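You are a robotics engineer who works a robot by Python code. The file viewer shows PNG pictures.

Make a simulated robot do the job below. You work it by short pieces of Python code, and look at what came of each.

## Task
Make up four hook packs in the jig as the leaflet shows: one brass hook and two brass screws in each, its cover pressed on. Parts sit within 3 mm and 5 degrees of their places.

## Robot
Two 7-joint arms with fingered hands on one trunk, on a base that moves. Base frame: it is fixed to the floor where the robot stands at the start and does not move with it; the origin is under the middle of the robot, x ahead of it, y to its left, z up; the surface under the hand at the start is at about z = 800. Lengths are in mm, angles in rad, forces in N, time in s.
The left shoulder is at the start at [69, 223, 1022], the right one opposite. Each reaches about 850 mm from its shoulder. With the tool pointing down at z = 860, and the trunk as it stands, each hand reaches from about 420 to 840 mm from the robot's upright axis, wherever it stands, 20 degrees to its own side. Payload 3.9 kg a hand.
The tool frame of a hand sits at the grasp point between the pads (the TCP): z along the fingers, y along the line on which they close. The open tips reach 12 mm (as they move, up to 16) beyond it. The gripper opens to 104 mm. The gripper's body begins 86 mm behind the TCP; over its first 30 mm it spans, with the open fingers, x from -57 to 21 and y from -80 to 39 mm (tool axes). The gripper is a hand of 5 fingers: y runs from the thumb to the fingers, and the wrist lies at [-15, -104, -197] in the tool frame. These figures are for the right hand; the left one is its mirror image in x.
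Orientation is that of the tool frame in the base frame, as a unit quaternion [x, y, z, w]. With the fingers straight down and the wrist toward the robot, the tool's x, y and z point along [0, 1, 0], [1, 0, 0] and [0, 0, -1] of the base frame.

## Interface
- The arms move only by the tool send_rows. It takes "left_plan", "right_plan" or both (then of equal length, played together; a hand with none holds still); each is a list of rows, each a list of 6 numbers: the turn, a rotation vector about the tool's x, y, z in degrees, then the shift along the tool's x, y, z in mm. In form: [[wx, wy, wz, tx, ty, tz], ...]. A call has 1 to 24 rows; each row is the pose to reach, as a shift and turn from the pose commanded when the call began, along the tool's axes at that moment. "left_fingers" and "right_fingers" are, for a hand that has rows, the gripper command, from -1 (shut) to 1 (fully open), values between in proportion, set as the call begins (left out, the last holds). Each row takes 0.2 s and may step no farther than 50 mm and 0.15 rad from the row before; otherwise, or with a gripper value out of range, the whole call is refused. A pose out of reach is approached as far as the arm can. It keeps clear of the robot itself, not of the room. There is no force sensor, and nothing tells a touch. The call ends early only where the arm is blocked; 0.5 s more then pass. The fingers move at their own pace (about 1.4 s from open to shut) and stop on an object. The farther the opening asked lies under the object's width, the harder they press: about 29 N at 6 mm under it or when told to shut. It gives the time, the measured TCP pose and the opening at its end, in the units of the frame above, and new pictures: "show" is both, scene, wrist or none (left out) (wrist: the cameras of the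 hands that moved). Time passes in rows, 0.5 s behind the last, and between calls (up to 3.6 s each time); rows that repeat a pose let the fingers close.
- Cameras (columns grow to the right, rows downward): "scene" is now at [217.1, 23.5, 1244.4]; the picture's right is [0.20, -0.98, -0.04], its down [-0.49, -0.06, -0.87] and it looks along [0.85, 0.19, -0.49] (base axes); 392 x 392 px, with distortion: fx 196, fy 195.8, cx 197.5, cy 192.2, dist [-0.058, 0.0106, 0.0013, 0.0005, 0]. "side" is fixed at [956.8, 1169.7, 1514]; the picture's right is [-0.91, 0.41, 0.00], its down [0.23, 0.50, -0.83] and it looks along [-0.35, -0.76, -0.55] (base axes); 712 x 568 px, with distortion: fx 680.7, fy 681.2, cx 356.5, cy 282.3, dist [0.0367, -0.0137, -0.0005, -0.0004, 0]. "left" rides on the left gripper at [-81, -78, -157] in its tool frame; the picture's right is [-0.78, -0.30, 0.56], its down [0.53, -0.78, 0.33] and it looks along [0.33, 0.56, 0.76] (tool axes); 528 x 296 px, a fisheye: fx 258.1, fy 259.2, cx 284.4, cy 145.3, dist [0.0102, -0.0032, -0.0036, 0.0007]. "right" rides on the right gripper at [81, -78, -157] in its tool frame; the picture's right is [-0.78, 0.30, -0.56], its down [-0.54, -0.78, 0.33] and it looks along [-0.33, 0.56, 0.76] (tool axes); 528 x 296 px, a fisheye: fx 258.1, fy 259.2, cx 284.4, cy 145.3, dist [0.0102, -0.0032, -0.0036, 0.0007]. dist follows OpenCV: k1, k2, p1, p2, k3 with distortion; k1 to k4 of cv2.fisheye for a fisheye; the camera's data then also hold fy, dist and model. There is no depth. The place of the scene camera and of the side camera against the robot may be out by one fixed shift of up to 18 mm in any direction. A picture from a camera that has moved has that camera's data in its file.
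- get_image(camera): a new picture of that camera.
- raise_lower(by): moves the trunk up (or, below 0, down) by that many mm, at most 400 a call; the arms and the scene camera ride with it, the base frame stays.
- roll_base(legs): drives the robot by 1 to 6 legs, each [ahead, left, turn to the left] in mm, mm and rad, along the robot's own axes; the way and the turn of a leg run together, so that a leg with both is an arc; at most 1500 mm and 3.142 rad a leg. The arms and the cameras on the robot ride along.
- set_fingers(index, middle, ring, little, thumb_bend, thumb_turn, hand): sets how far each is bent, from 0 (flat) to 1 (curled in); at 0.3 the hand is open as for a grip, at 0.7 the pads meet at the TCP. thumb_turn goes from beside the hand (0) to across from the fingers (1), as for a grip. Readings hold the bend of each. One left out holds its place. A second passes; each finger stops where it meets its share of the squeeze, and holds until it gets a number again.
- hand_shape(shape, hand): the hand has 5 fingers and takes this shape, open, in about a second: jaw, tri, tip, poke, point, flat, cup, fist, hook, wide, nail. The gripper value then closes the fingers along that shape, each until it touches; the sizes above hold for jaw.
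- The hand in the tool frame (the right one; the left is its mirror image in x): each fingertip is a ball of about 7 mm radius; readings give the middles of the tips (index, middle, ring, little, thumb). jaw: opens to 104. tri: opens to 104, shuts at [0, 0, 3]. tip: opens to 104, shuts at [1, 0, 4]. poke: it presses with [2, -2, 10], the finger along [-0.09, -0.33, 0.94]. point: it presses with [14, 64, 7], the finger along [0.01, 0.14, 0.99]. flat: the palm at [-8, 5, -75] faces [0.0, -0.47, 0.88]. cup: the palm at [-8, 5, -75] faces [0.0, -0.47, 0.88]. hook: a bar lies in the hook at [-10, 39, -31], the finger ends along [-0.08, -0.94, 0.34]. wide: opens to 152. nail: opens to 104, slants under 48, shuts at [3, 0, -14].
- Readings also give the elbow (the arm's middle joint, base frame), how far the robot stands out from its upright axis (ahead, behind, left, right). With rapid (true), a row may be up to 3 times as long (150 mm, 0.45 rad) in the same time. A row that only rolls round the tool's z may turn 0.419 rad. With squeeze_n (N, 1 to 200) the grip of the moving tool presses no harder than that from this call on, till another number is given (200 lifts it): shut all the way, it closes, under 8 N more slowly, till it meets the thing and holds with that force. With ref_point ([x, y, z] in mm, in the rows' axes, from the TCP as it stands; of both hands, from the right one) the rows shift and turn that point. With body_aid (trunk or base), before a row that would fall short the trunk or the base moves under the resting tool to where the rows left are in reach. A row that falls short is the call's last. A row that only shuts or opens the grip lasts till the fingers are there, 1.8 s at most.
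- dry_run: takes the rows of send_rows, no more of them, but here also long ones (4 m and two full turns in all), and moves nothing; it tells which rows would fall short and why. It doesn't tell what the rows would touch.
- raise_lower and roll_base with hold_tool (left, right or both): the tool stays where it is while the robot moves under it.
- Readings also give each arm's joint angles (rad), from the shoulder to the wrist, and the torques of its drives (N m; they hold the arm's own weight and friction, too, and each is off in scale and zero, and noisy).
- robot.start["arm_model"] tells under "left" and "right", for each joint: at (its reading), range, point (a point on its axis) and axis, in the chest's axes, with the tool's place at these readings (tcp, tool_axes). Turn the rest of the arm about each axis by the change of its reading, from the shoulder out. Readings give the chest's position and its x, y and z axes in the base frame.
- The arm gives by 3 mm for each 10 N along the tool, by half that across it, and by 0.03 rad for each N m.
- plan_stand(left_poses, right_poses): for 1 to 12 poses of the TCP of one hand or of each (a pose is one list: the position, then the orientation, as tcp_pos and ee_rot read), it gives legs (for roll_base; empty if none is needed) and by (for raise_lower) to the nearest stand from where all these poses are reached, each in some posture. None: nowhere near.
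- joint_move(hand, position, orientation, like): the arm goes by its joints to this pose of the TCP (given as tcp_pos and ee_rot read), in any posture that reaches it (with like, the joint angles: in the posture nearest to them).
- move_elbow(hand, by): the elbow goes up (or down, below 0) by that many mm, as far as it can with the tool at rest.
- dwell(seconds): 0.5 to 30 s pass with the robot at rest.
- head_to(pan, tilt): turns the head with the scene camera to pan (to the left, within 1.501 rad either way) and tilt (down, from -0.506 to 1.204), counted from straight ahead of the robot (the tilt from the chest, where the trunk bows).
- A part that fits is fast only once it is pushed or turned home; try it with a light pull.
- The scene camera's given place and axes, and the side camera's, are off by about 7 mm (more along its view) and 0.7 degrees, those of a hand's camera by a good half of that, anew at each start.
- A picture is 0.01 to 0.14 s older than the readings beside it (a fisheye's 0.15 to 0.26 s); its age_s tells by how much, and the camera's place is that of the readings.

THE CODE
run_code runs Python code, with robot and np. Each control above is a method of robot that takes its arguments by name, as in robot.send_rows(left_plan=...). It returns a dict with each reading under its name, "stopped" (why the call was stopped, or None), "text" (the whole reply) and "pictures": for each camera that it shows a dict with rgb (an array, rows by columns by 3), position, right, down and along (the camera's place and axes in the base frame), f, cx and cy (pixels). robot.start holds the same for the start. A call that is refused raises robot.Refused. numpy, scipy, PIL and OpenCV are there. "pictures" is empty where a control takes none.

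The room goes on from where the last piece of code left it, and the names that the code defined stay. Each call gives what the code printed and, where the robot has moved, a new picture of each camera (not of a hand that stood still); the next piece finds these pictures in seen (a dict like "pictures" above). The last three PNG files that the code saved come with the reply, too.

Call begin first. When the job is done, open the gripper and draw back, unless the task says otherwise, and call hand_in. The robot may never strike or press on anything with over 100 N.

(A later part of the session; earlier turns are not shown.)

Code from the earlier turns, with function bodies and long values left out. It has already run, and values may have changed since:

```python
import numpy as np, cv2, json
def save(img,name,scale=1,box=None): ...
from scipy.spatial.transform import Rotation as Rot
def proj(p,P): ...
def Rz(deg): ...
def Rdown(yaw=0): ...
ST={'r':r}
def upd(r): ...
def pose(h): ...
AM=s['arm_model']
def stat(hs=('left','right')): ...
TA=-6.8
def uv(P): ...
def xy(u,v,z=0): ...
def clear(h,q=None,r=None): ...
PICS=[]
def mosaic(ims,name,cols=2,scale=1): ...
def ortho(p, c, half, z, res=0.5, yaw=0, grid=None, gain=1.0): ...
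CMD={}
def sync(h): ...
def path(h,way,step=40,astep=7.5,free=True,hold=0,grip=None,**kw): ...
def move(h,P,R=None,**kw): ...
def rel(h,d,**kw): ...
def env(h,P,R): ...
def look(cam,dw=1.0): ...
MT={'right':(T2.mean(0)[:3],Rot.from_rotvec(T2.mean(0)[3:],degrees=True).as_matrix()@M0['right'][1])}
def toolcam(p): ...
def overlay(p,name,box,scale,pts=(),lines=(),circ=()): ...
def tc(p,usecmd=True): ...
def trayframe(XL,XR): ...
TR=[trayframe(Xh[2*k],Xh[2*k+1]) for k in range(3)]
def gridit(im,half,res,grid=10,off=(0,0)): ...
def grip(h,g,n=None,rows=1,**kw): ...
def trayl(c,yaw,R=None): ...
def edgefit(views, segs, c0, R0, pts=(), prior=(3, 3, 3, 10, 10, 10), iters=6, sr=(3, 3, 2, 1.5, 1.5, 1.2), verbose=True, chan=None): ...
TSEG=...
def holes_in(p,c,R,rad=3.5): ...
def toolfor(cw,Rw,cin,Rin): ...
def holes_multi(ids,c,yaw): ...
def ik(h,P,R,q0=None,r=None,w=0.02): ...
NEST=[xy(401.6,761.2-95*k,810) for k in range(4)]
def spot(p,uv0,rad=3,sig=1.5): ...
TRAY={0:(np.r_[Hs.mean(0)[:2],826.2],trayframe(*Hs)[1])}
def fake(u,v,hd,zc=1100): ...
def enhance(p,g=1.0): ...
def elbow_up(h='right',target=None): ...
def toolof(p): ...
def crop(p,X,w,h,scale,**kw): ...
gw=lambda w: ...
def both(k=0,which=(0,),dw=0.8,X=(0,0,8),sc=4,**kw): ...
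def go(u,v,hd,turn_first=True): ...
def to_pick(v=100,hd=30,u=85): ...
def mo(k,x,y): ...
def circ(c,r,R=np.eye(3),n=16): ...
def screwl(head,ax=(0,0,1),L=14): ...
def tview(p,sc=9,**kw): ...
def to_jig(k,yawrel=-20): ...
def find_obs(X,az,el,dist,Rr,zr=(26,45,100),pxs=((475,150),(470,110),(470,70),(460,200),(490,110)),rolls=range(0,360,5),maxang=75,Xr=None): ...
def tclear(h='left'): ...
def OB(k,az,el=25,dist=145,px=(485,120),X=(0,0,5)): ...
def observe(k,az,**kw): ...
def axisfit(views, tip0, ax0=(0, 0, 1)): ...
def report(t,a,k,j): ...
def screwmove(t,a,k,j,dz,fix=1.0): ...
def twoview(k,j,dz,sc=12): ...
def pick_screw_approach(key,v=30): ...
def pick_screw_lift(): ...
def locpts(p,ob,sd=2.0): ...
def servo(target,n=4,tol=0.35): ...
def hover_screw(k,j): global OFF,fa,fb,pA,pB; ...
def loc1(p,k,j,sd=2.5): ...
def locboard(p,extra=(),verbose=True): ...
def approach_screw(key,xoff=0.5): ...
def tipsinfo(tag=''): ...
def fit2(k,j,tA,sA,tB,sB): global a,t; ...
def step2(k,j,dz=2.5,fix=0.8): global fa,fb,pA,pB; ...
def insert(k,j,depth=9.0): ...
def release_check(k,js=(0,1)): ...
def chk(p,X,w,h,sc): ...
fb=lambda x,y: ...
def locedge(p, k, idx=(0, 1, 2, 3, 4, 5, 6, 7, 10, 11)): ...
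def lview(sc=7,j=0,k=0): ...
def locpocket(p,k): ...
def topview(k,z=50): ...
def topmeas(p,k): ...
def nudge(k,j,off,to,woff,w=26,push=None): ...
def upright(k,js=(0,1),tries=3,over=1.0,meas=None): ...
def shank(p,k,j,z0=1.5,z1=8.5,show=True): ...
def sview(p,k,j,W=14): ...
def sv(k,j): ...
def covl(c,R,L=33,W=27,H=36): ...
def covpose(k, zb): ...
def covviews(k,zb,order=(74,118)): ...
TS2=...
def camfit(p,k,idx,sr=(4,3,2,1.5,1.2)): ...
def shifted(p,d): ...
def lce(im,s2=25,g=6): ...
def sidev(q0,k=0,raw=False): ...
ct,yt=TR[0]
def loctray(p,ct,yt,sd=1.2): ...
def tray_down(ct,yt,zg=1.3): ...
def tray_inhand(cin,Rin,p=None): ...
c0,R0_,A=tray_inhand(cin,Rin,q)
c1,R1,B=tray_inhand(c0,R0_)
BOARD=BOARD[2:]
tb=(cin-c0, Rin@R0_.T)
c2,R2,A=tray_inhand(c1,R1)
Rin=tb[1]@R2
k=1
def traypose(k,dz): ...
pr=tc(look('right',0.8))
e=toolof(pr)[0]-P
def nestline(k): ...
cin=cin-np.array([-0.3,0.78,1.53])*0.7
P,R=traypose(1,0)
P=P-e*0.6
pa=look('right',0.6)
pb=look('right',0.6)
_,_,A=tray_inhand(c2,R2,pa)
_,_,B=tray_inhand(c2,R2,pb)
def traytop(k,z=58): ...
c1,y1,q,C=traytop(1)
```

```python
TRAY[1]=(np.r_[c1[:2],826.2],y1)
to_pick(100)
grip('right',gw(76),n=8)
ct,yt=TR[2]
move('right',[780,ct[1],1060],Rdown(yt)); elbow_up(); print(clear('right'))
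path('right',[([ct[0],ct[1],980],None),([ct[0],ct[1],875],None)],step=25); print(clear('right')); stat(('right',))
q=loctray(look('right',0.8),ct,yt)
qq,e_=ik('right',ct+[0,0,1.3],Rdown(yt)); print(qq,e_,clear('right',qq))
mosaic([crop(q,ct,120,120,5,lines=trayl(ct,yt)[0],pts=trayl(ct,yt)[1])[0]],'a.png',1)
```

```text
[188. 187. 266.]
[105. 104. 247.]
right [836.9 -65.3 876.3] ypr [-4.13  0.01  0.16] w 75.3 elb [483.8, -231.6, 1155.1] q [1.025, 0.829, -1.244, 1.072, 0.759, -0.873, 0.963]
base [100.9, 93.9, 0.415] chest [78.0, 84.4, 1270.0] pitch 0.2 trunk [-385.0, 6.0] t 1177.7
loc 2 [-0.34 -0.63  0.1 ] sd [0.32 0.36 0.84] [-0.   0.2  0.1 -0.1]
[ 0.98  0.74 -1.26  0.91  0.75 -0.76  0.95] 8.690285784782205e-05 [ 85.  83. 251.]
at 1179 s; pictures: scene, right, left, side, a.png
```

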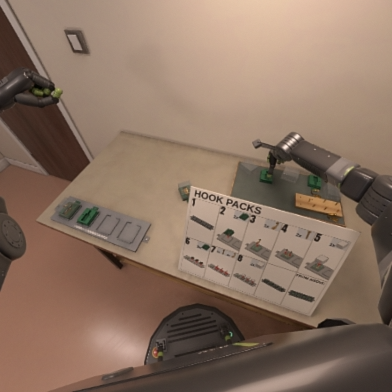

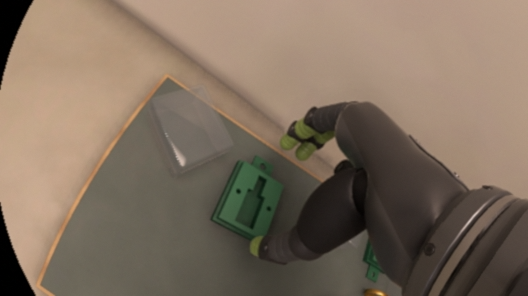

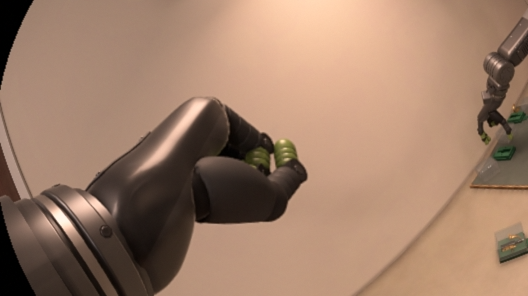

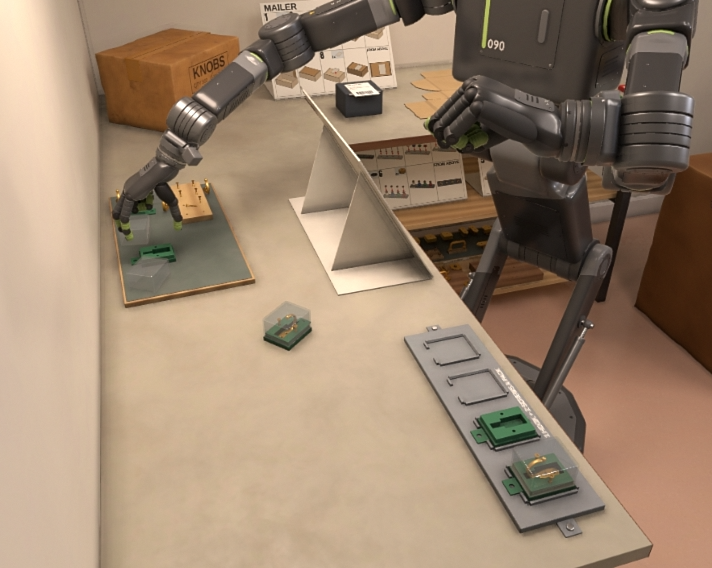

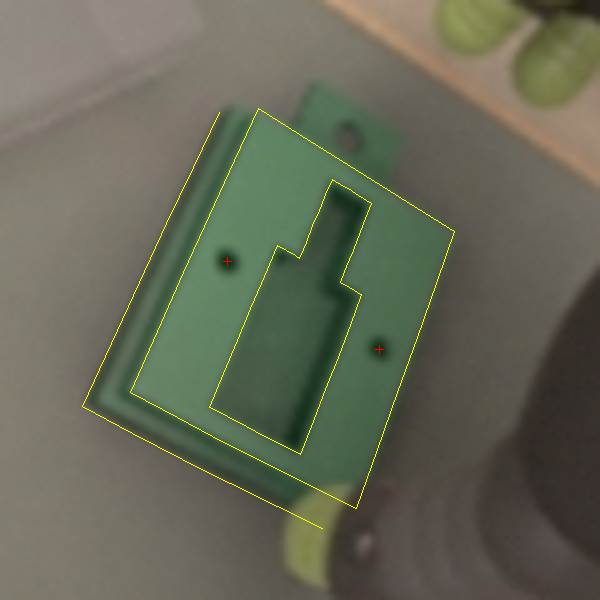

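```python
def elbow(by):
    upd(robot.move_elbow(hand='right',by=float(by))); upd(robot.dwell(seconds=0.5)); print('elbow',clear('right'),ST['r']['right_elbow'])
elbow(45)
qq,e_=ik('right',ct+[0,0,1.3],Rdown(yt)); print(qq,e_,clear('right',qq)); assert clear('right',qq).min()>92
cin,Rin,q=tray_down(ct,yt)
c0,R0_,A=tray_inhand(cin,Rin,q)
grip('right',gw(52),n=8); upd(robot.dwell(seconds=1.0)); print(ST['r']['right_fingertips'],ST['r']['right_gripper_width'])
rel('right',[0,0,6],step=2); rel('right',[0,0,14],step=7)
c1,R1,B=tray_inhand(c0,R0_); print(ST['r']['right_fingertips'],ST['r']['right_gripper_width'])
mosaic([A,B],'a.png',2)
```

```text
elbow [148. 143. 249.] [496.7, -226.8, 1193.6]
[ 1.16  0.76 -1.67  0.91  0.91 -0.65  1.1 ] 8.689093449311783e-05 [123. 118. 251.]
loc 2 [ 0.41 -0.18 -0.99] sd [0.38 0.43 0.89] [ 0.5  0.2 -0.6 -0.2]
[ 0.52 -0.48 -0.74] [132. 127. 248.]
loc 2 [ 0.53  0.2  -0.38] sd [0.34 0.38 0.7 ] [-0.1  0.5  0.  -0.6]
err [0.04 0.12 0.56] [123. 118. 249.]
edgefit n 20 rms 1.07 dx [ 0.39 -0.27 -0.34  0.16  0.22  0.19] sd [0.39 0.41 0.83 0.74 0.65 0.29]
[[8.3, 35.4, 3.2], [-9.2, 35.6, 4.5], [-25.5, -5.8, -64.8], [-35.5, -8.0, -70.3], [0.0, -35.5, 2.2]] 55.5
edgefit n 11 rms 0.99 dx [ 1.98  1.42 -0.09  4.46  5.18  4.15] sd [0.59 0.5  1.27 1.65 0.94 0.9 ]
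[[8.9, 32.5, 4.1], [-8.1, 32.5, 3.5], [-24.9, -6.9, -56.0], [-35.5, -8.2, -61.1], [0.1, -33.6, 2.5]] 51.3
at 1189 s; pictures: scene, right, side, a.png
```

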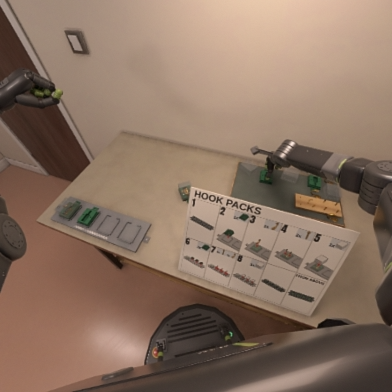

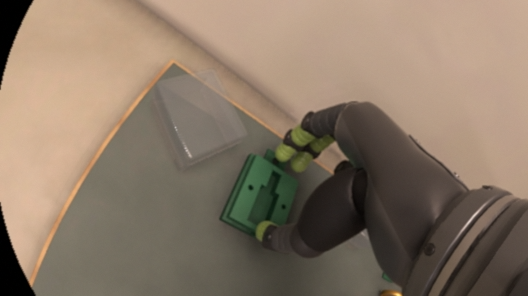

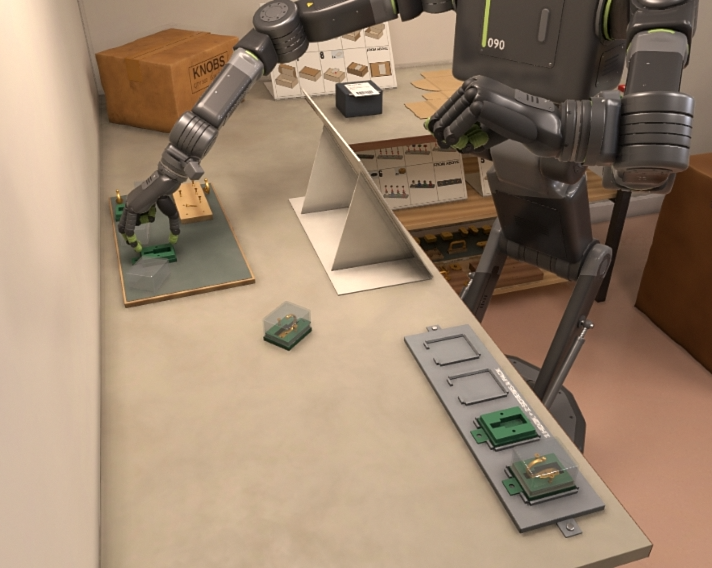

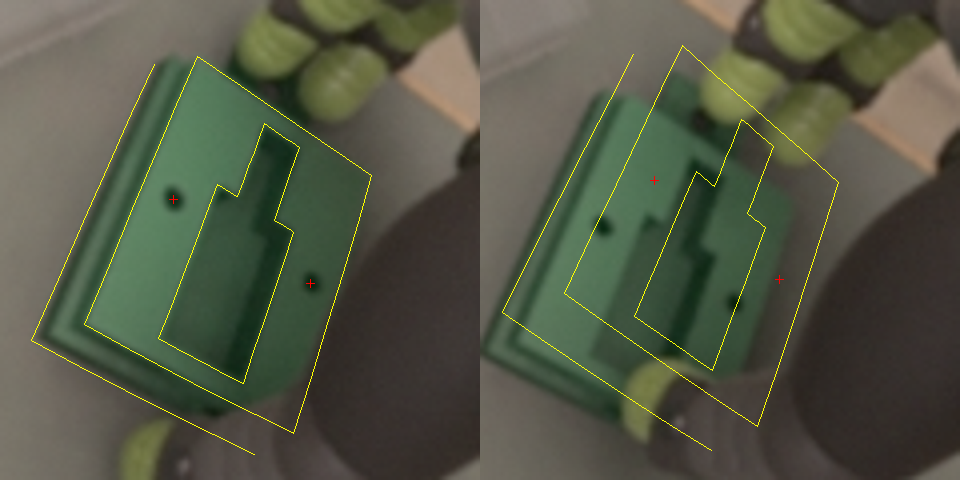

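```python
grip('right',gw(76)); rel('right',[0,0,20],step=10)
p=tc(look('right',0.8))
cc,RR=edgefit([(p,[0,1,2,3,4,5,6,7,10,11])],TSEG,ct,Rz(yt),pts=holes_in(p,ct,Rz(yt),5),prior=(3,3,0.2,0.1,0.1,4))
ct=np.r_[cc[:2],828.05]; yt=np.degrees(np.arctan2(RR[1,0],RR[0,0])); print(ct,yt)
A0=crop(p,ct,120,120,4,lines=trayl(ct,yt)[0],pts=trayl(ct,yt)[1])[0]
cin,Rin,q=tray_down(ct,yt,zg=0.3)
c0,R0_,A=tray_inhand(cin,Rin,q)
grip('right',gw(52),n=8); upd(robot.dwell(seconds=1.0)); print(ST['r']['right_fingertips'],ST['r']['right_gripper_width'])
rel('right',[0,0,6],step=2)
c1,R1,B=tray_inhand(c0,R0_); print(ST['r']['right_fingertips'],ST['r']['right_gripper_width'])
mosaic([A0,A,B],'a.png',3)
```

```text
edgefit n 20 rms 1.04 dx [-0.44  0.56  0.05 -0.02 -0.   -0.42] sd [0.12 0.11 0.2  0.1  0.1  0.25]
[836.6  -64.11 828.05] -4.593332584772151
loc 2 [ 1.56 -0.13 -0.49] sd [0.38 0.45 0.9 ] [ 0.9 -0.3 -0.9  0.2]
[ 1.37 -0.48 -0.47] [133. 128. 248.]
loc 2 [ 1.36  0.11 -0.27] sd [0.34 0.4  0.72] [ 0.4 -0.2 -0.5  0.1]
err [ 0.55 -0.13  0.69] [124. 119. 248.]
edgefit n 20 rms 1.17 dx [ 0.75 -0.66 -1.16  0.19  0.41 -0.05] sd [0.41 0.42 0.89 0.68 0.67 0.26]
[[9.6, 36.4, 4.1], [-7.2, 35.8, 3.7], [-25.1, -6.3, -65.1], [-37.3, -5.6, -70.6], [0.0, -35.8, 2.8]] 56.3
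edgefit n 20 rms 1.1 dx [-0.08  0.08  1.    0.2   0.06  0.38] sd [0.36 0.38 0.78 0.58 0.57 0.25]
[[9.6, 36.4, 4.1], [-7.2, 35.8, 3.7], [-24.9, -4.3, -65.7], [-37.3, -5.6, -70.6], [0.0, -35.8, 2.8]] 56.4
at 1200 s; pictures: scene, right, side, a.png
```

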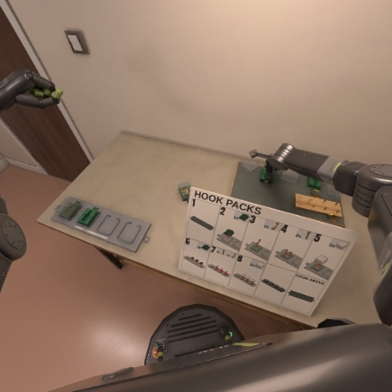

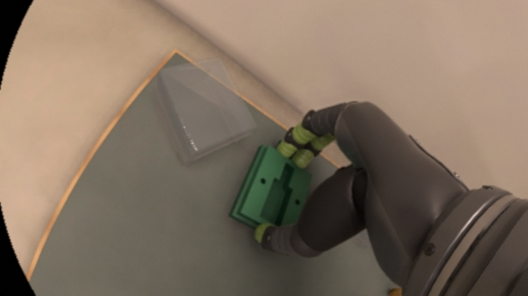

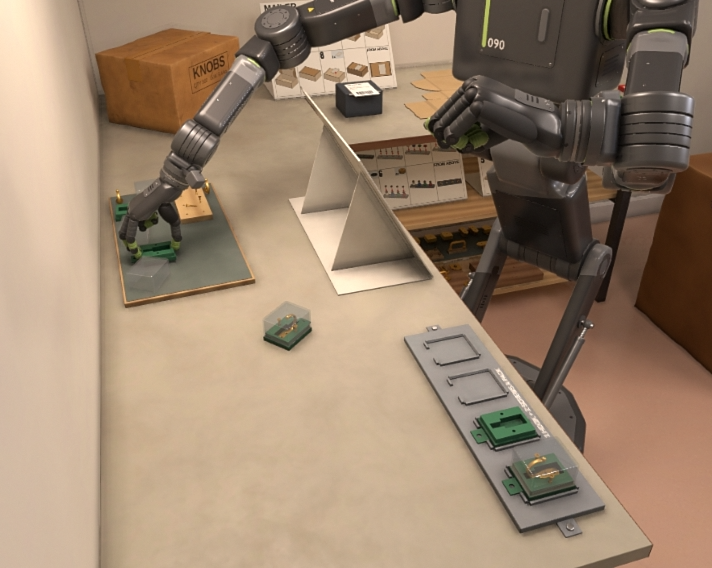

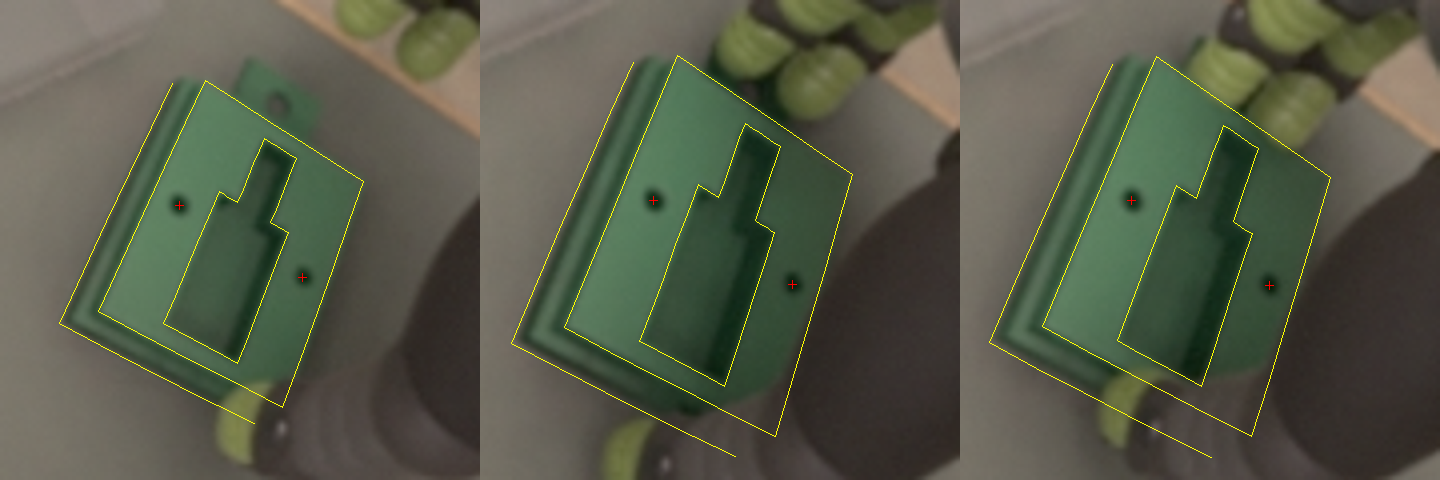

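```python
print(c0,c1)
p0=look('right',0.5); p1_=look('right',6)
c2,R2,B=tray_inhand(c1,R1,p0); c3_,R3,C=tray_inhand(c1,R1,p1_); print(c2,c3_,ST['r']['right_gripper_width'])
for p in (p0,p1_): print([np.round(h[2],2) for h in holes_in(toolcam(p),c1,R1)])
```

```text
[ 0.84 -1.21 -0.18] [ 0.76 -1.14  0.82]
edgefit n 20 rms 1.08 dx [ 0.   -0.04 -0.03  0.09  0.08  0.05] sd [0.34 0.36 0.75 0.58 0.57 0.25]
edgefit n 20 rms 1.05 dx [-0.36  0.1   0.06  0.39  1.24 -0.62] sd [0.36 0.38 0.77 0.62 0.56 0.26]
[ 0.77 -1.18  0.79] [ 0.4  -1.04  0.88] 55.5
[array([262.69, 180.7 ]), array([296.97, 201.87])]
[array([263.16, 180.84]), array([297.05, 201.81])]
at 1206 s; pictures: scene, side
```

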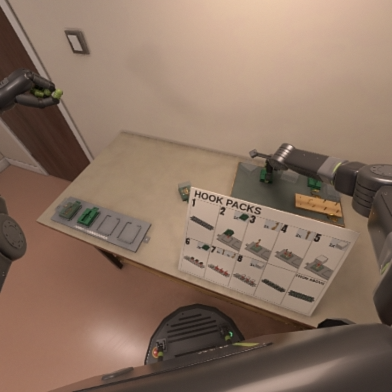

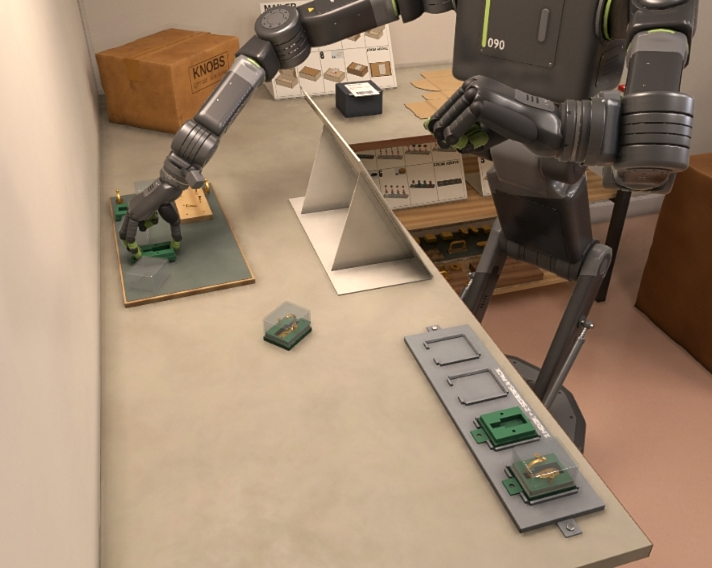

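```python
for p in PICS[-22:]:
    if p['cam']=='right':
        hs=holes_in(toolcam(p),c1,R1)
        if len(hs)==2: print(p['id'],np.round(p['tool']['right'][0]),[np.round(h[2],2).tolist() for h in hs],p['tips']['right'][[0,1,4],1])
p2_=look('right',8); print([np.round(h[2],2) for h in holes_in(toolcam(p2_),c1,R1)])
```

```text
299 [738.  23. 848.] [[264.78, 184.03], [295.07, 195.85]] [ 44.8  45.1 -45.5]
300 [738.  24. 829.] [[263.17, 179.95], [297.72, 201.06]] [ 44.8  45.1 -45.5]
301 [739.  23. 848.] [[262.93, 181.26], [297.69, 201.95]] [ 34.2  35.5 -36.7]
302 [512. 465. 980.] [[262.92, 180.99], [297.02, 201.76]] [ 34.9  35.5 -36.4]
303 [478. 615. 837.] [[262.79, 180.49], [297.02, 201.68]] [ 34.9  35.5 -36.4]
304 [478. 615. 831.] [[262.93, 180.52], [296.99, 201.58]] [ 34.9  35.5 -36.4]
305 [479. 616. 828.] [[262.88, 180.83], [297.14, 201.29]] [ 34.9  35.5 -36.4]
308 [837. -66. 848.] [[263.81, 184.38], [295.98, 198.74]] [ 45.5  44.8 -45.7]
309 [837. -65. 830.] [[262.92, 180.41], [297.35, 201.19]] [ 45.5  44.8 -45.7]
310 [838. -65. 850.] [[261.64, 181.65], [294.23, 200.27]] [ 32.5  32.5 -33.6]
312 [836. -65. 846.] [[264.21, 185.18], [296.06, 199.89]] [ 45.2  45.2 -46.1]
313 [836. -64. 830.] [[263.15, 180.58], [297.77, 201.57]] [ 45.2  45.2 -46.1]
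314 [836. -65. 835.] [[262.72, 180.68], [296.96, 201.8]] [ 36.4  35.8 -35.8]
315 [836. -65. 835.] [[262.69, 180.7], [296.97, 201.87]] [ 36.4  35.8 -35.8]
316 [836. -65. 835.] [[263.16, 180.84], [297.05, 201.81]] [ 36.4  36.3 -35.5]
[array([263.08, 180.7 ]), array([296.78, 201.89])]
at 1214 s; pictures: scene, side
```

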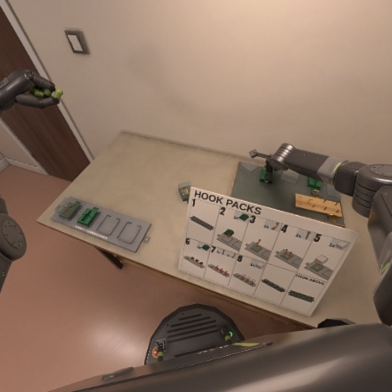

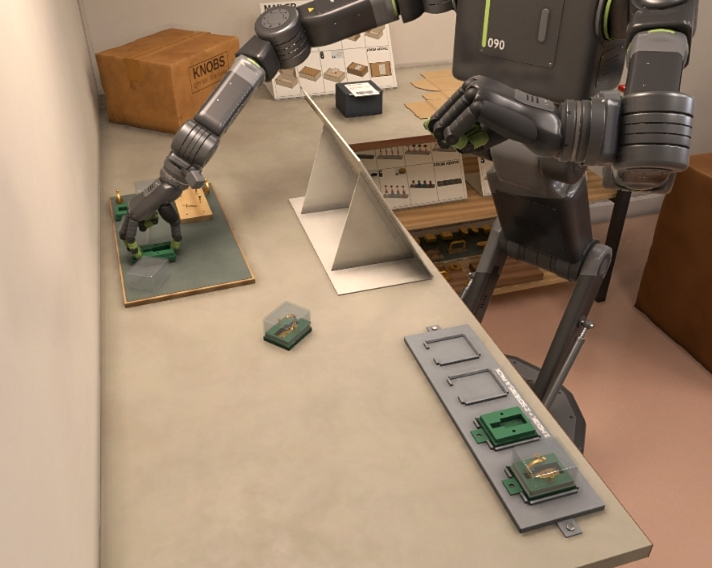

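```python
BOARD=BOARD[2:]
tb=(cin-c0, Rin@R0_.T)
rel('right',[0,0,40],step=8); rel('right',[-20,0,40],step=15)
to_jig(2)
c2,R2,A=tray_inhand(c1,R1)
cin=c1*0.6+c2*0.4+tb[0]*0.8; Rin=Rot.from_rotvec(Rot.from_matrix(tb[1]@R2@Rdown(0)).as_rotvec()*0.6).as_matrix()@Rdown(0).T; print(cin,Rot.from_matrix(Rdown(0)@Rin).as_rotvec(degrees=True))
k=2; TRAY[k]=(NEST[k]+[0,0,16.2],TA)
P,R=traypose(k,9)
path('right',[(P+[0,-10,90],R),(P+[0,0,25],None)],step=25); move('right',P,R,step=8)
pr=tc(look('right',0.8)); e=toolof(pr)[0]-P; print(e,clear('right'))
B=crop(pr,NEST[k]+[0,0,10],120,120,4,lines=nestline(k))[0]
mosaic([A,B],'a.png',2)
```

```text
edgefit n 19 rms 1.23 dx [-0.43  0.31  1.69 -0.41  2.76 -0.44] sd [0.57 0.58 1.17 0.75 0.64 0.32]
[-0.01 -0.49  2.43] [ 1.81 -0.11  0.13]
[-0.57  0.05 -0.99] [159. 159. 309.]
at 1238 s; pictures: scene, right, left, side, a.png
```

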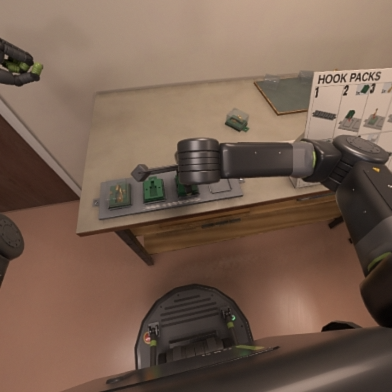

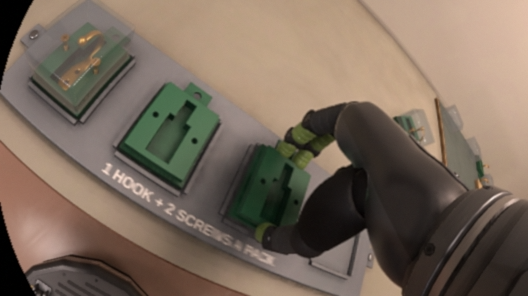

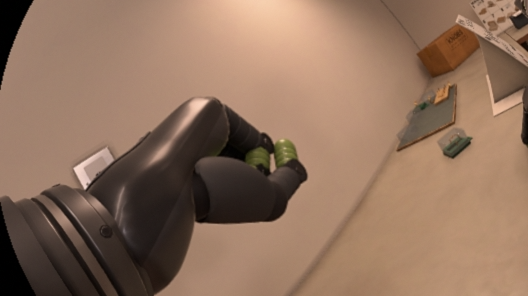

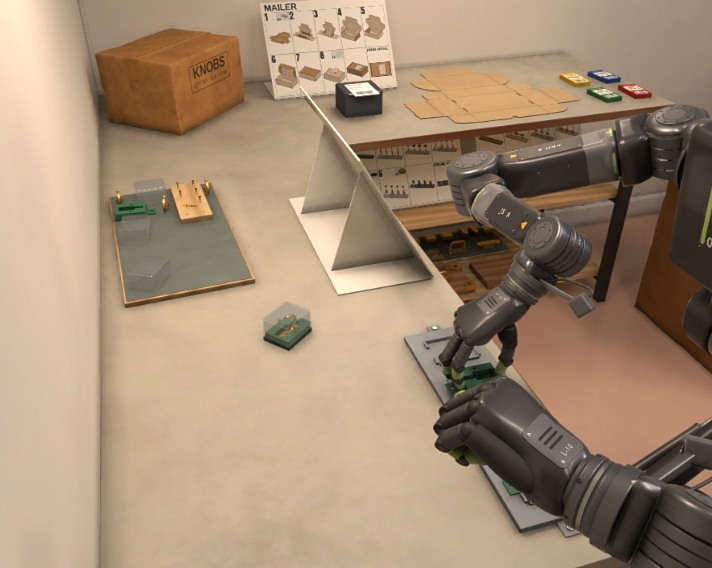

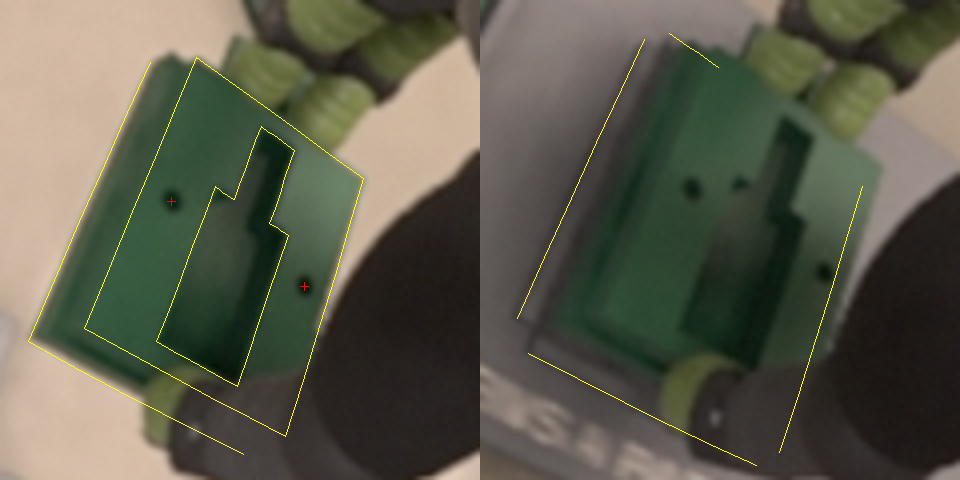

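```python
P,R=traypose(2,0); P=P-e*0.6
move('right',P+[0,0,3],R,step=1.5,free=False); pa=look('right',0.6)
move('right',P+[0,0,-0.8],R,step=0.8,free=False); pb=look('right',0.6); print(pose('right')[0]-CMD['right'][0])
_,_,A=tray_inhand(c2,R2,pa); _,_,B=tray_inhand(c2,R2,pb)
grip('right',gw(76)); rel('right',[0,0,45],step=8)
c1,y1,q,C=traytop(2)
mosaic([A,B],'a.png',2); save(C,'b.png')
```

```text
[-0.89 -1.03 -0.42]
edgefit n 20 rms 1.22 dx [-0.08  0.4   0.42 -0.63 -0.42 -0.02] sd [0.37 0.4  0.83 0.64 0.56 0.27]
edgefit n 20 rms 1.04 dx [ 0.6  -0.36 -1.36  0.   -1.59  0.46] sd [0.39 0.41 0.83 0.6  0.59 0.24]
edgefit n 28 rms 1.17 dx [-0.89  0.18  0.06  0.    0.   -0.05] sd [0.09 0.07 0.12 0.05 0.05 0.28]
tray-nest uv [-0.9   0.07 16.26] yaw -6.847990195100819
at 1247 s; pictures: scene, right, side, a.png, b.png
```

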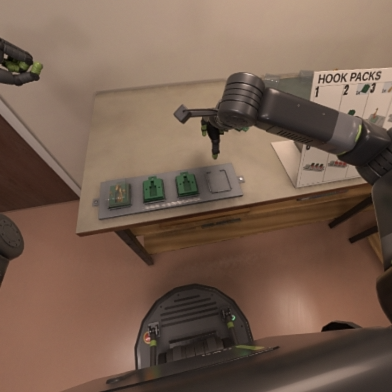

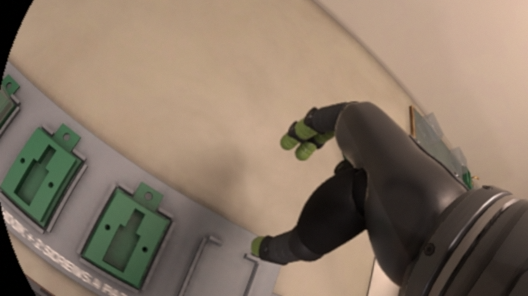

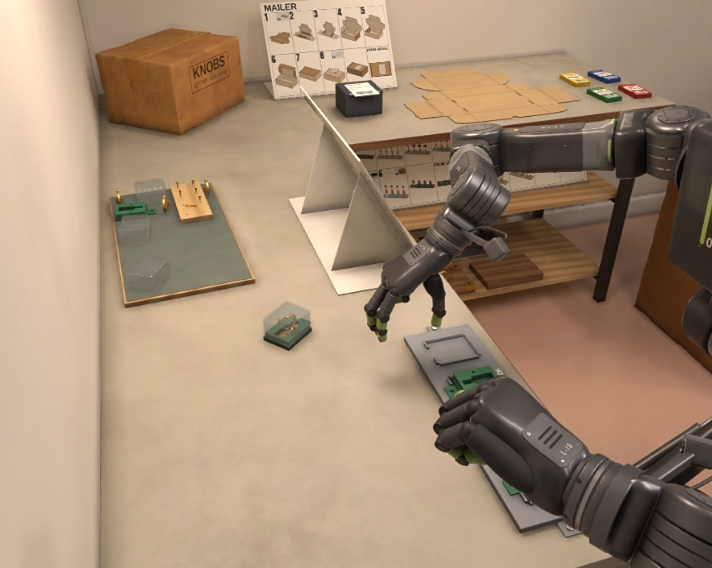

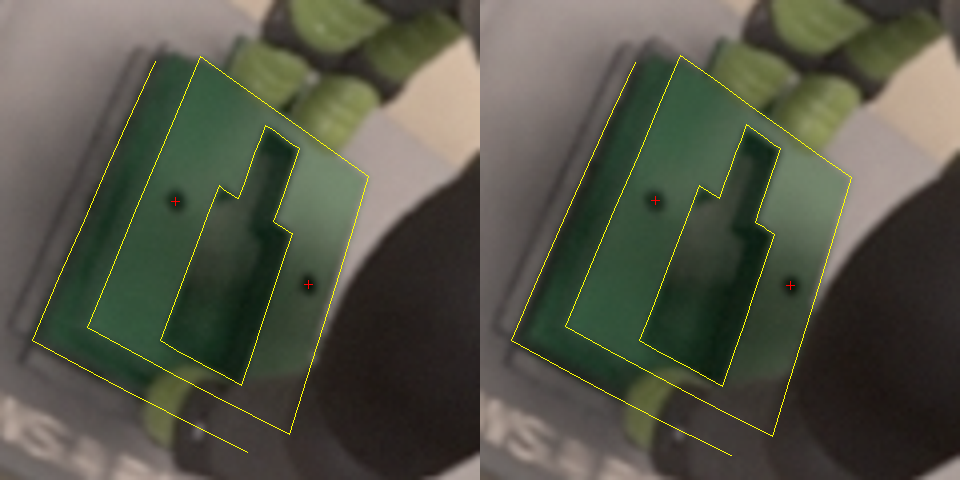

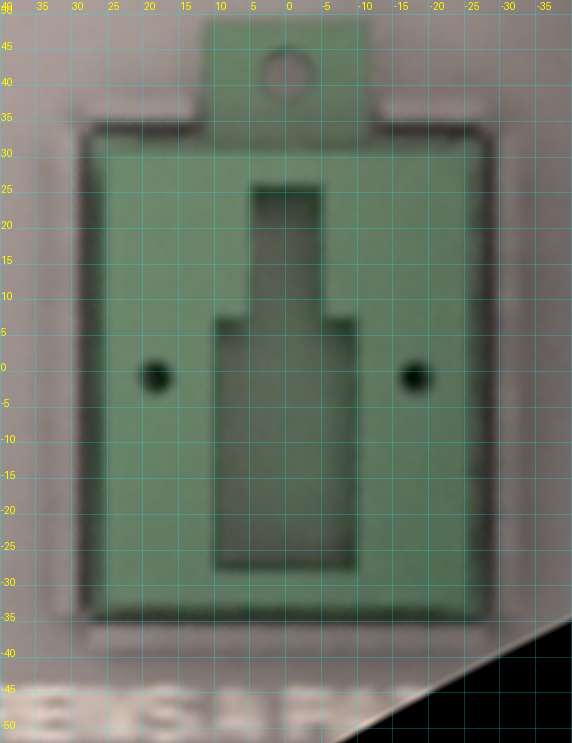

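```python
TRAY[2]=(np.r_[c1[:2],826.2],y1)
to_pick(30)
grip('right',gw(30),n=8)
move('right',[760,-230,1060],Rdown(20)); elbow_up(); print(clear('right'))
ctD=np.array([853,-275,828.05]); ytD=171.
VD=[]
for P,yw in (([815,-300,910],0),([810,-275,900],50),([800,-300,915],80)):
    print(env('right',np.array(P,float),Rdown(yw)))
    move('right',P,Rdown(yw),step=25); VD.append(tc(look('right',0.9))); print(clear('right'))
mosaic([p['rgb'] for p in VD],'a.png',2,1.5)
```

```text
[262. 243. 276.]
[215.  -1.  97.]
[208. 186. 274.]
[212.   5.  87.]
[155. 156. 331.]
[252.  29. 102.]
FELL SHORT [  5.7  17.  -10.6]
t: 1269.9
left_tcp_pos: [598.6, 477.1, 1232.3]
left_ee_rot: [0.808, 0.398, 0.209, 0.381]
left_gripper_width: 0.0
left_shape: fist
left_bend: [1.0, 1.0, 1.0, 1.0, 0.86, 0.85]
left_fingertips: [[-5.9, -5.3, -58.0], [9.4, -6.8, -57.5], [23.6, -8.9, -61.9], [37.3, -9.9, -67.0], [-19.9, 18.2, -20.0]]
left_joint angles: [1.086, 0.325, 0.14, 0.976, 1.482, -1.419, -1.079]
left_joint torques: [20.18, 3.53,
[151. 151. 341.]
at 1271 s; pictures: scene, right, left, side, a.png
```

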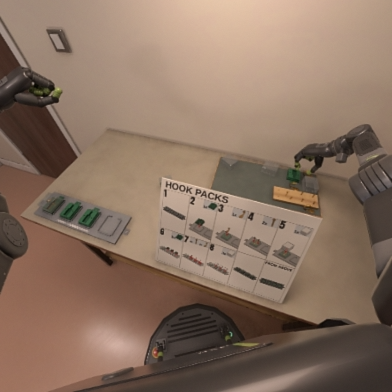

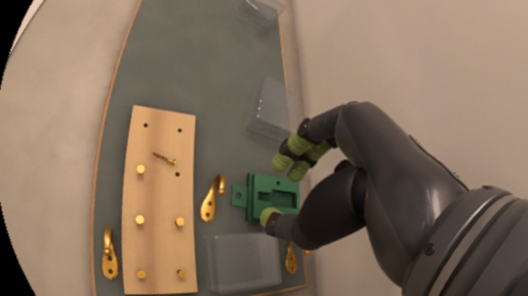

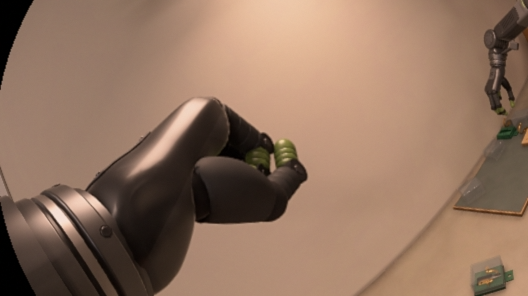

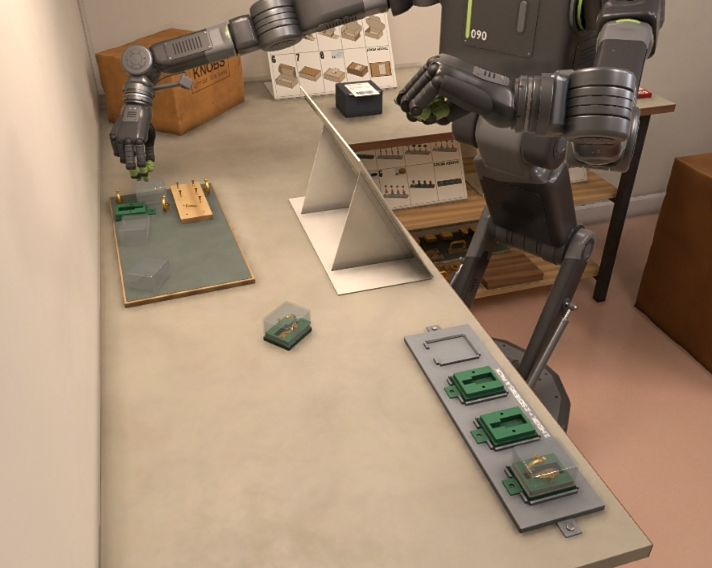

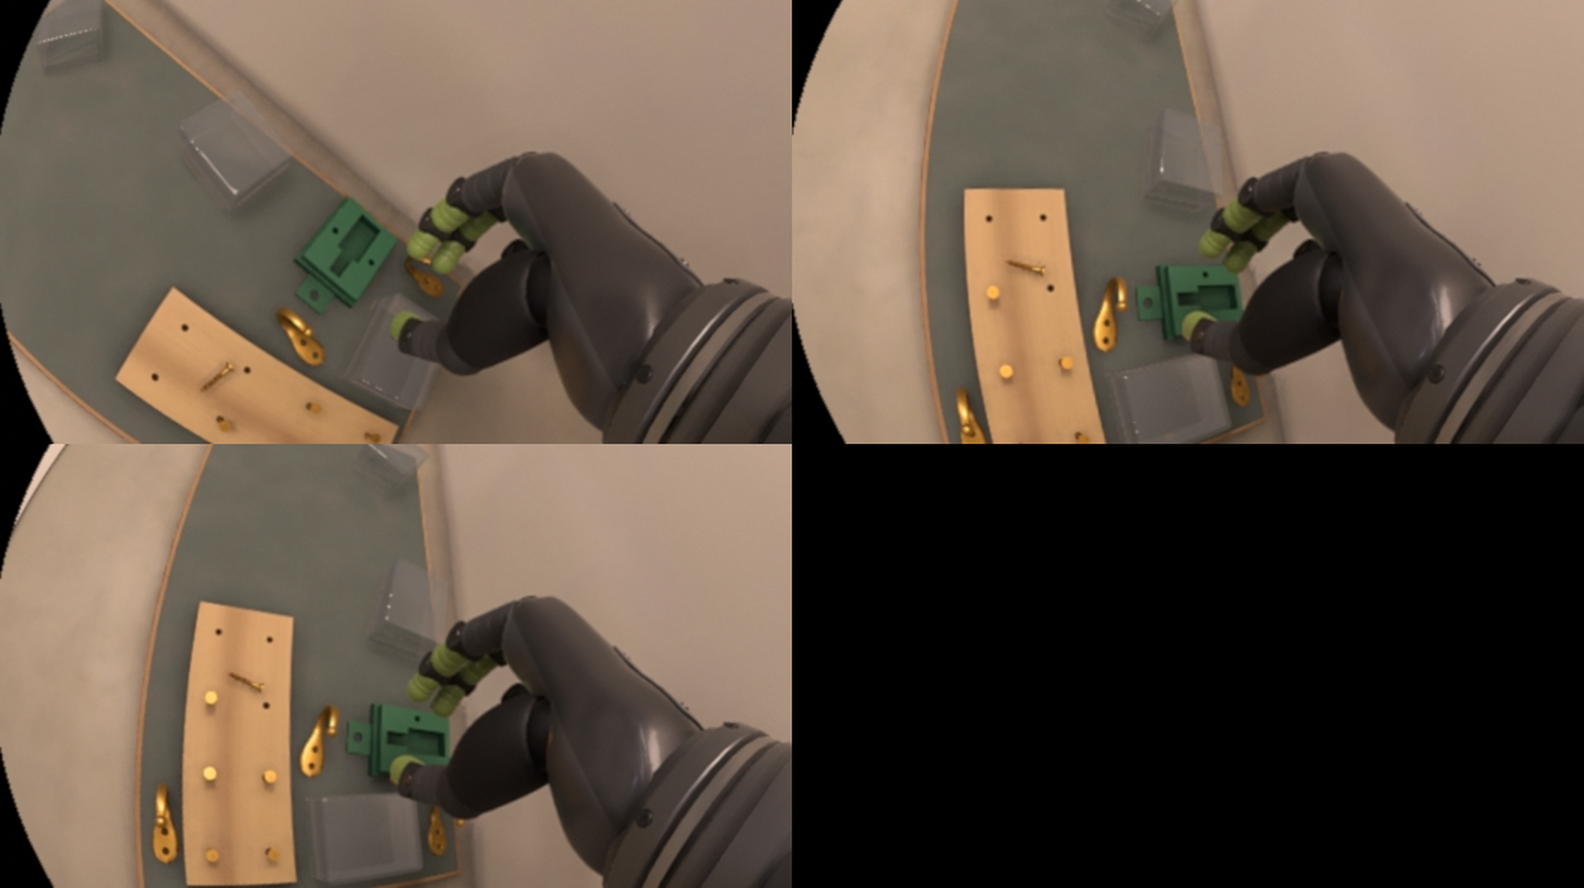

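```python
stat(('right',)); print(np.array(AM['right']['range']).T)
Xs=holes_multi([p['id'] for p in VD],ctD,ytD)
cD,yD=trayframe(Xs[0],Xs[1]); print(cD,yD,uv(cD))
ims=[]
for p in (VD[0],VD[2]):
    ims.append(ortho(enhance(p),[850,-280],(85,100),812,0.25,TA,grid=10))
mosaic(ims,'a.png',2)
```

```text
right [ 805.7 -281.5  904.8] ypr [58.68 -0.03 -0.11] w 29.9 elb [487.0, -289.5, 1181.1] q [1.154, 0.754, -0.838, 0.157, 1.761, -1.206, -1.477]
base [87.1, 13.1, 0.401] chest [62.9, 3.8, 1270.2] pitch 0.2 trunk [-384.0, 7.0] t 1270.8
[[-1.15 -0.4  -2.57  0.03 -2.86 -2.01 -3.  ]
 [ 2.97  2.57  2.57  2.51  2.86  2.01  3.  ]]
hole [ 743.35 -222.46 1050.52] [ 764.46 -132.88] 1 0.0
hole [ 856.3  -259.67  827.26] [ 881.03 -156.46] 3 0.5
[ 799.82 -241.07  938.89] 71.76472876402178 [ 822.74 -144.67]
at 1271 s; pictures: a.png
```

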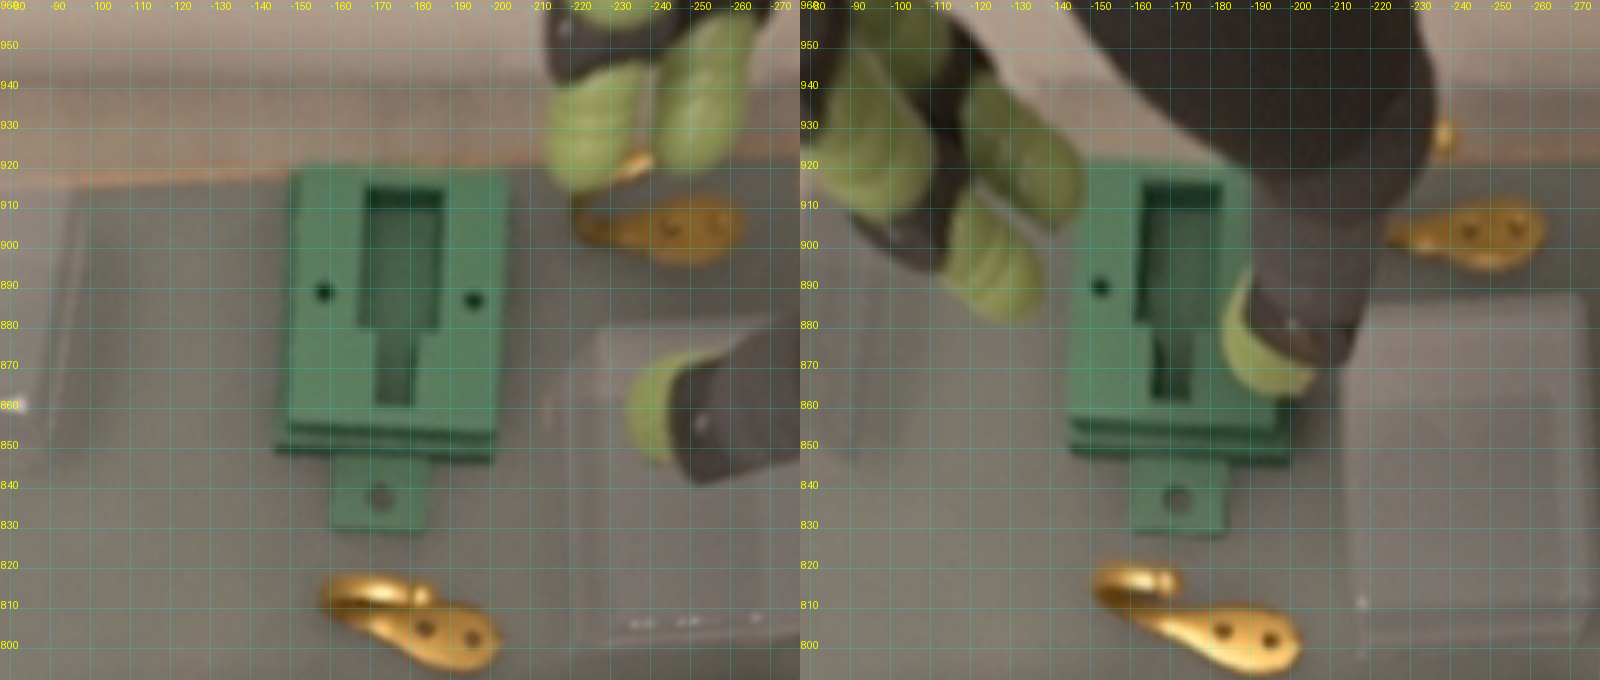

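```python
c0D=np.array([856.3,-259.67,828.05])+Rz(170)@[0,17.5,0]
cc,RR=edgefit([(VD[0],[0,1,2,3,4,5,6,7,8,9]),(VD[2],[1,2,4,6,7,9])],TS2,c0D,Rz(170),pts=holes_in(VD[0],c0D,Rz(170)),prior=(3,3,0.2,0.1,0.1,4))
ctD=np.r_[cc[:2],828.05]; ytD=np.degrees(np.arctan2(RR[1,0],RR[0,0])); print(ctD,ytD,uv(ctD))
mosaic([crop(p,ctD,110,110,4,lines=trayl(ctD,ytD)[0],pts=trayl(ctD,ytD)[1])[0] for p in VD],'a.png',3)
qn=[1.1,0.9,-1.4,1.2,0.9,-0.8,1.0]
SP=xy(530,600,816.05)
for nm,P,yw,st_ in (('pick',ctD,ytD-180,(85,30,30,1270)),('pick2',ctD,ytD-180,(85,-40,30,1270)),('down',SP,TA+90,(40,780,30,1270)),('down',SP,TA+90,(40,780,30,1180)),('re',SP,TA-90,(100,1030,-42,1180)),('re',SP,TA-90,(100,1030,-42,1270)),('nest',NEST[3]+[0,0,18],TA,(100,1030,-42,1180))):
    r=fake(*st_); qq,e_=ik('right',P,Rdown(yw),qn,r); print(nm,st_,qq,round(e_,3),clear('right',qq,r))
```

```text
edgefit n 45 rms 1.31 dx [-0.01 -0.33 -1.13 -0.01 -0.02  0.06] sd [0.21 0.11 0.4  0.1  0.1  0.26]
[ 853.25 -277.23  828.05] 170.05741862355006 [ 880.07 -174.25]
pick (85, 30, 30, 1270) [ 1.03  0.74 -1.29  0.48  1.15 -0.57  0.5 ] 0.001 [114. 110. 294.]
pick2 (85, -40, 30, 1270) [ 1.08  0.62 -1.34  0.46  1.04 -0.61  0.66] 0.001 [134. 128. 294.]
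down (40, 780, 30, 1270) [ 0.37  1.34 -0.99  1.58  2.11 -0.65 -1.38] 0.002 [209. 164. 239.]
down (40, 780, 30, 1180) [ 0.98  1.56 -1.47  1.8   2.15 -0.69 -1.26] 0.002 [192. 152. 239.]
re (100, 1030, -42, 1180) [ 1.27 -0.06 -1.51  0.83  0.63 -1.53  1.81] 0.0 [476. 433. 372.]
re (100, 1030, -42, 1270) [ 1.11 -0.3  -1.59  0.25  0.63 -1.18  1.71] 0.017 [558. 441. 372.]
nest (100, 1030, -42, 1180) [ 1.15  0.71 -1.27  1.26  1.41 -0.83 -0.29] 0.001 [505. 251. 213.]
at 1271 s; pictures: a.png
```

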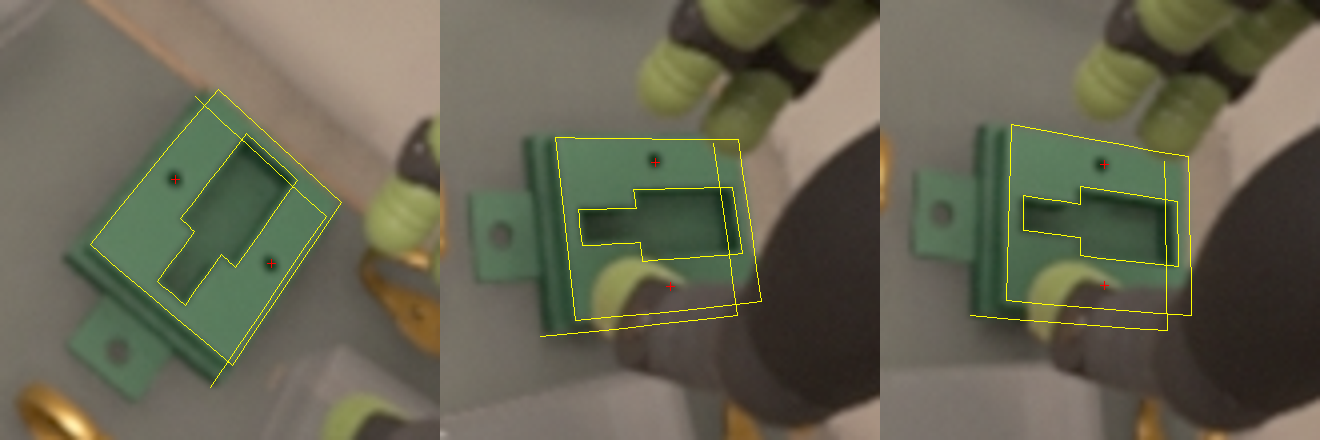

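```python
sync('right')
yg=ytD-180; Rg=Rdown(yg)
move('right',[790,-270,930],Rdown(30),step=25); move('right',[800,-272,930],Rg,step=25)
grip('right',gw(72),n=8)
move('right',[ctD[0]-12,ctD[1],880],Rg,step=15); print(clear('right')); stat(('right',))
q=loctray(look('right',0.8),ctD,ytD)
qq,e_=ik('right',ctD,Rg); print(qq,e_,clear('right',qq))
sp=look('side',0)
P,R=CMD['right']
wl=[[xy(951,v_,800),xy(951,v_,1000)] for v_ in (-174,)]+[[xy(951,300,800),xy(951,-400,800)]]
save(overlay(sp,None,(70,100,230,260),5,lines=wl),'a.png')
```

```text
[160. 148. 281.]
right [ 841.4 -276.5  880.4] ypr [-10.14   0.07  -0.09] w 72.1 elb [445.9, -341.3, 1147.5] q [0.935, 0.913, -1.011, 0.888, 0.866, -0.81, 0.674]
base [87.1, 13.1, 0.401] chest [63.9, 3.4, 1266.4] pitch 0.2 trunk [-384.0, 7.0] t 1276.4
loc 2 [ 0.41 -0.21 -0.54] sd [0.36 0.42 0.92] [-0.3 -0.6  0.3  0.5]
[ 0.95  0.73 -1.    0.54  0.93 -0.65  0.49] 0.0005078733097824205 [107. 103. 294.]
at 1277 s; pictures: scene, right, side, a.png
```

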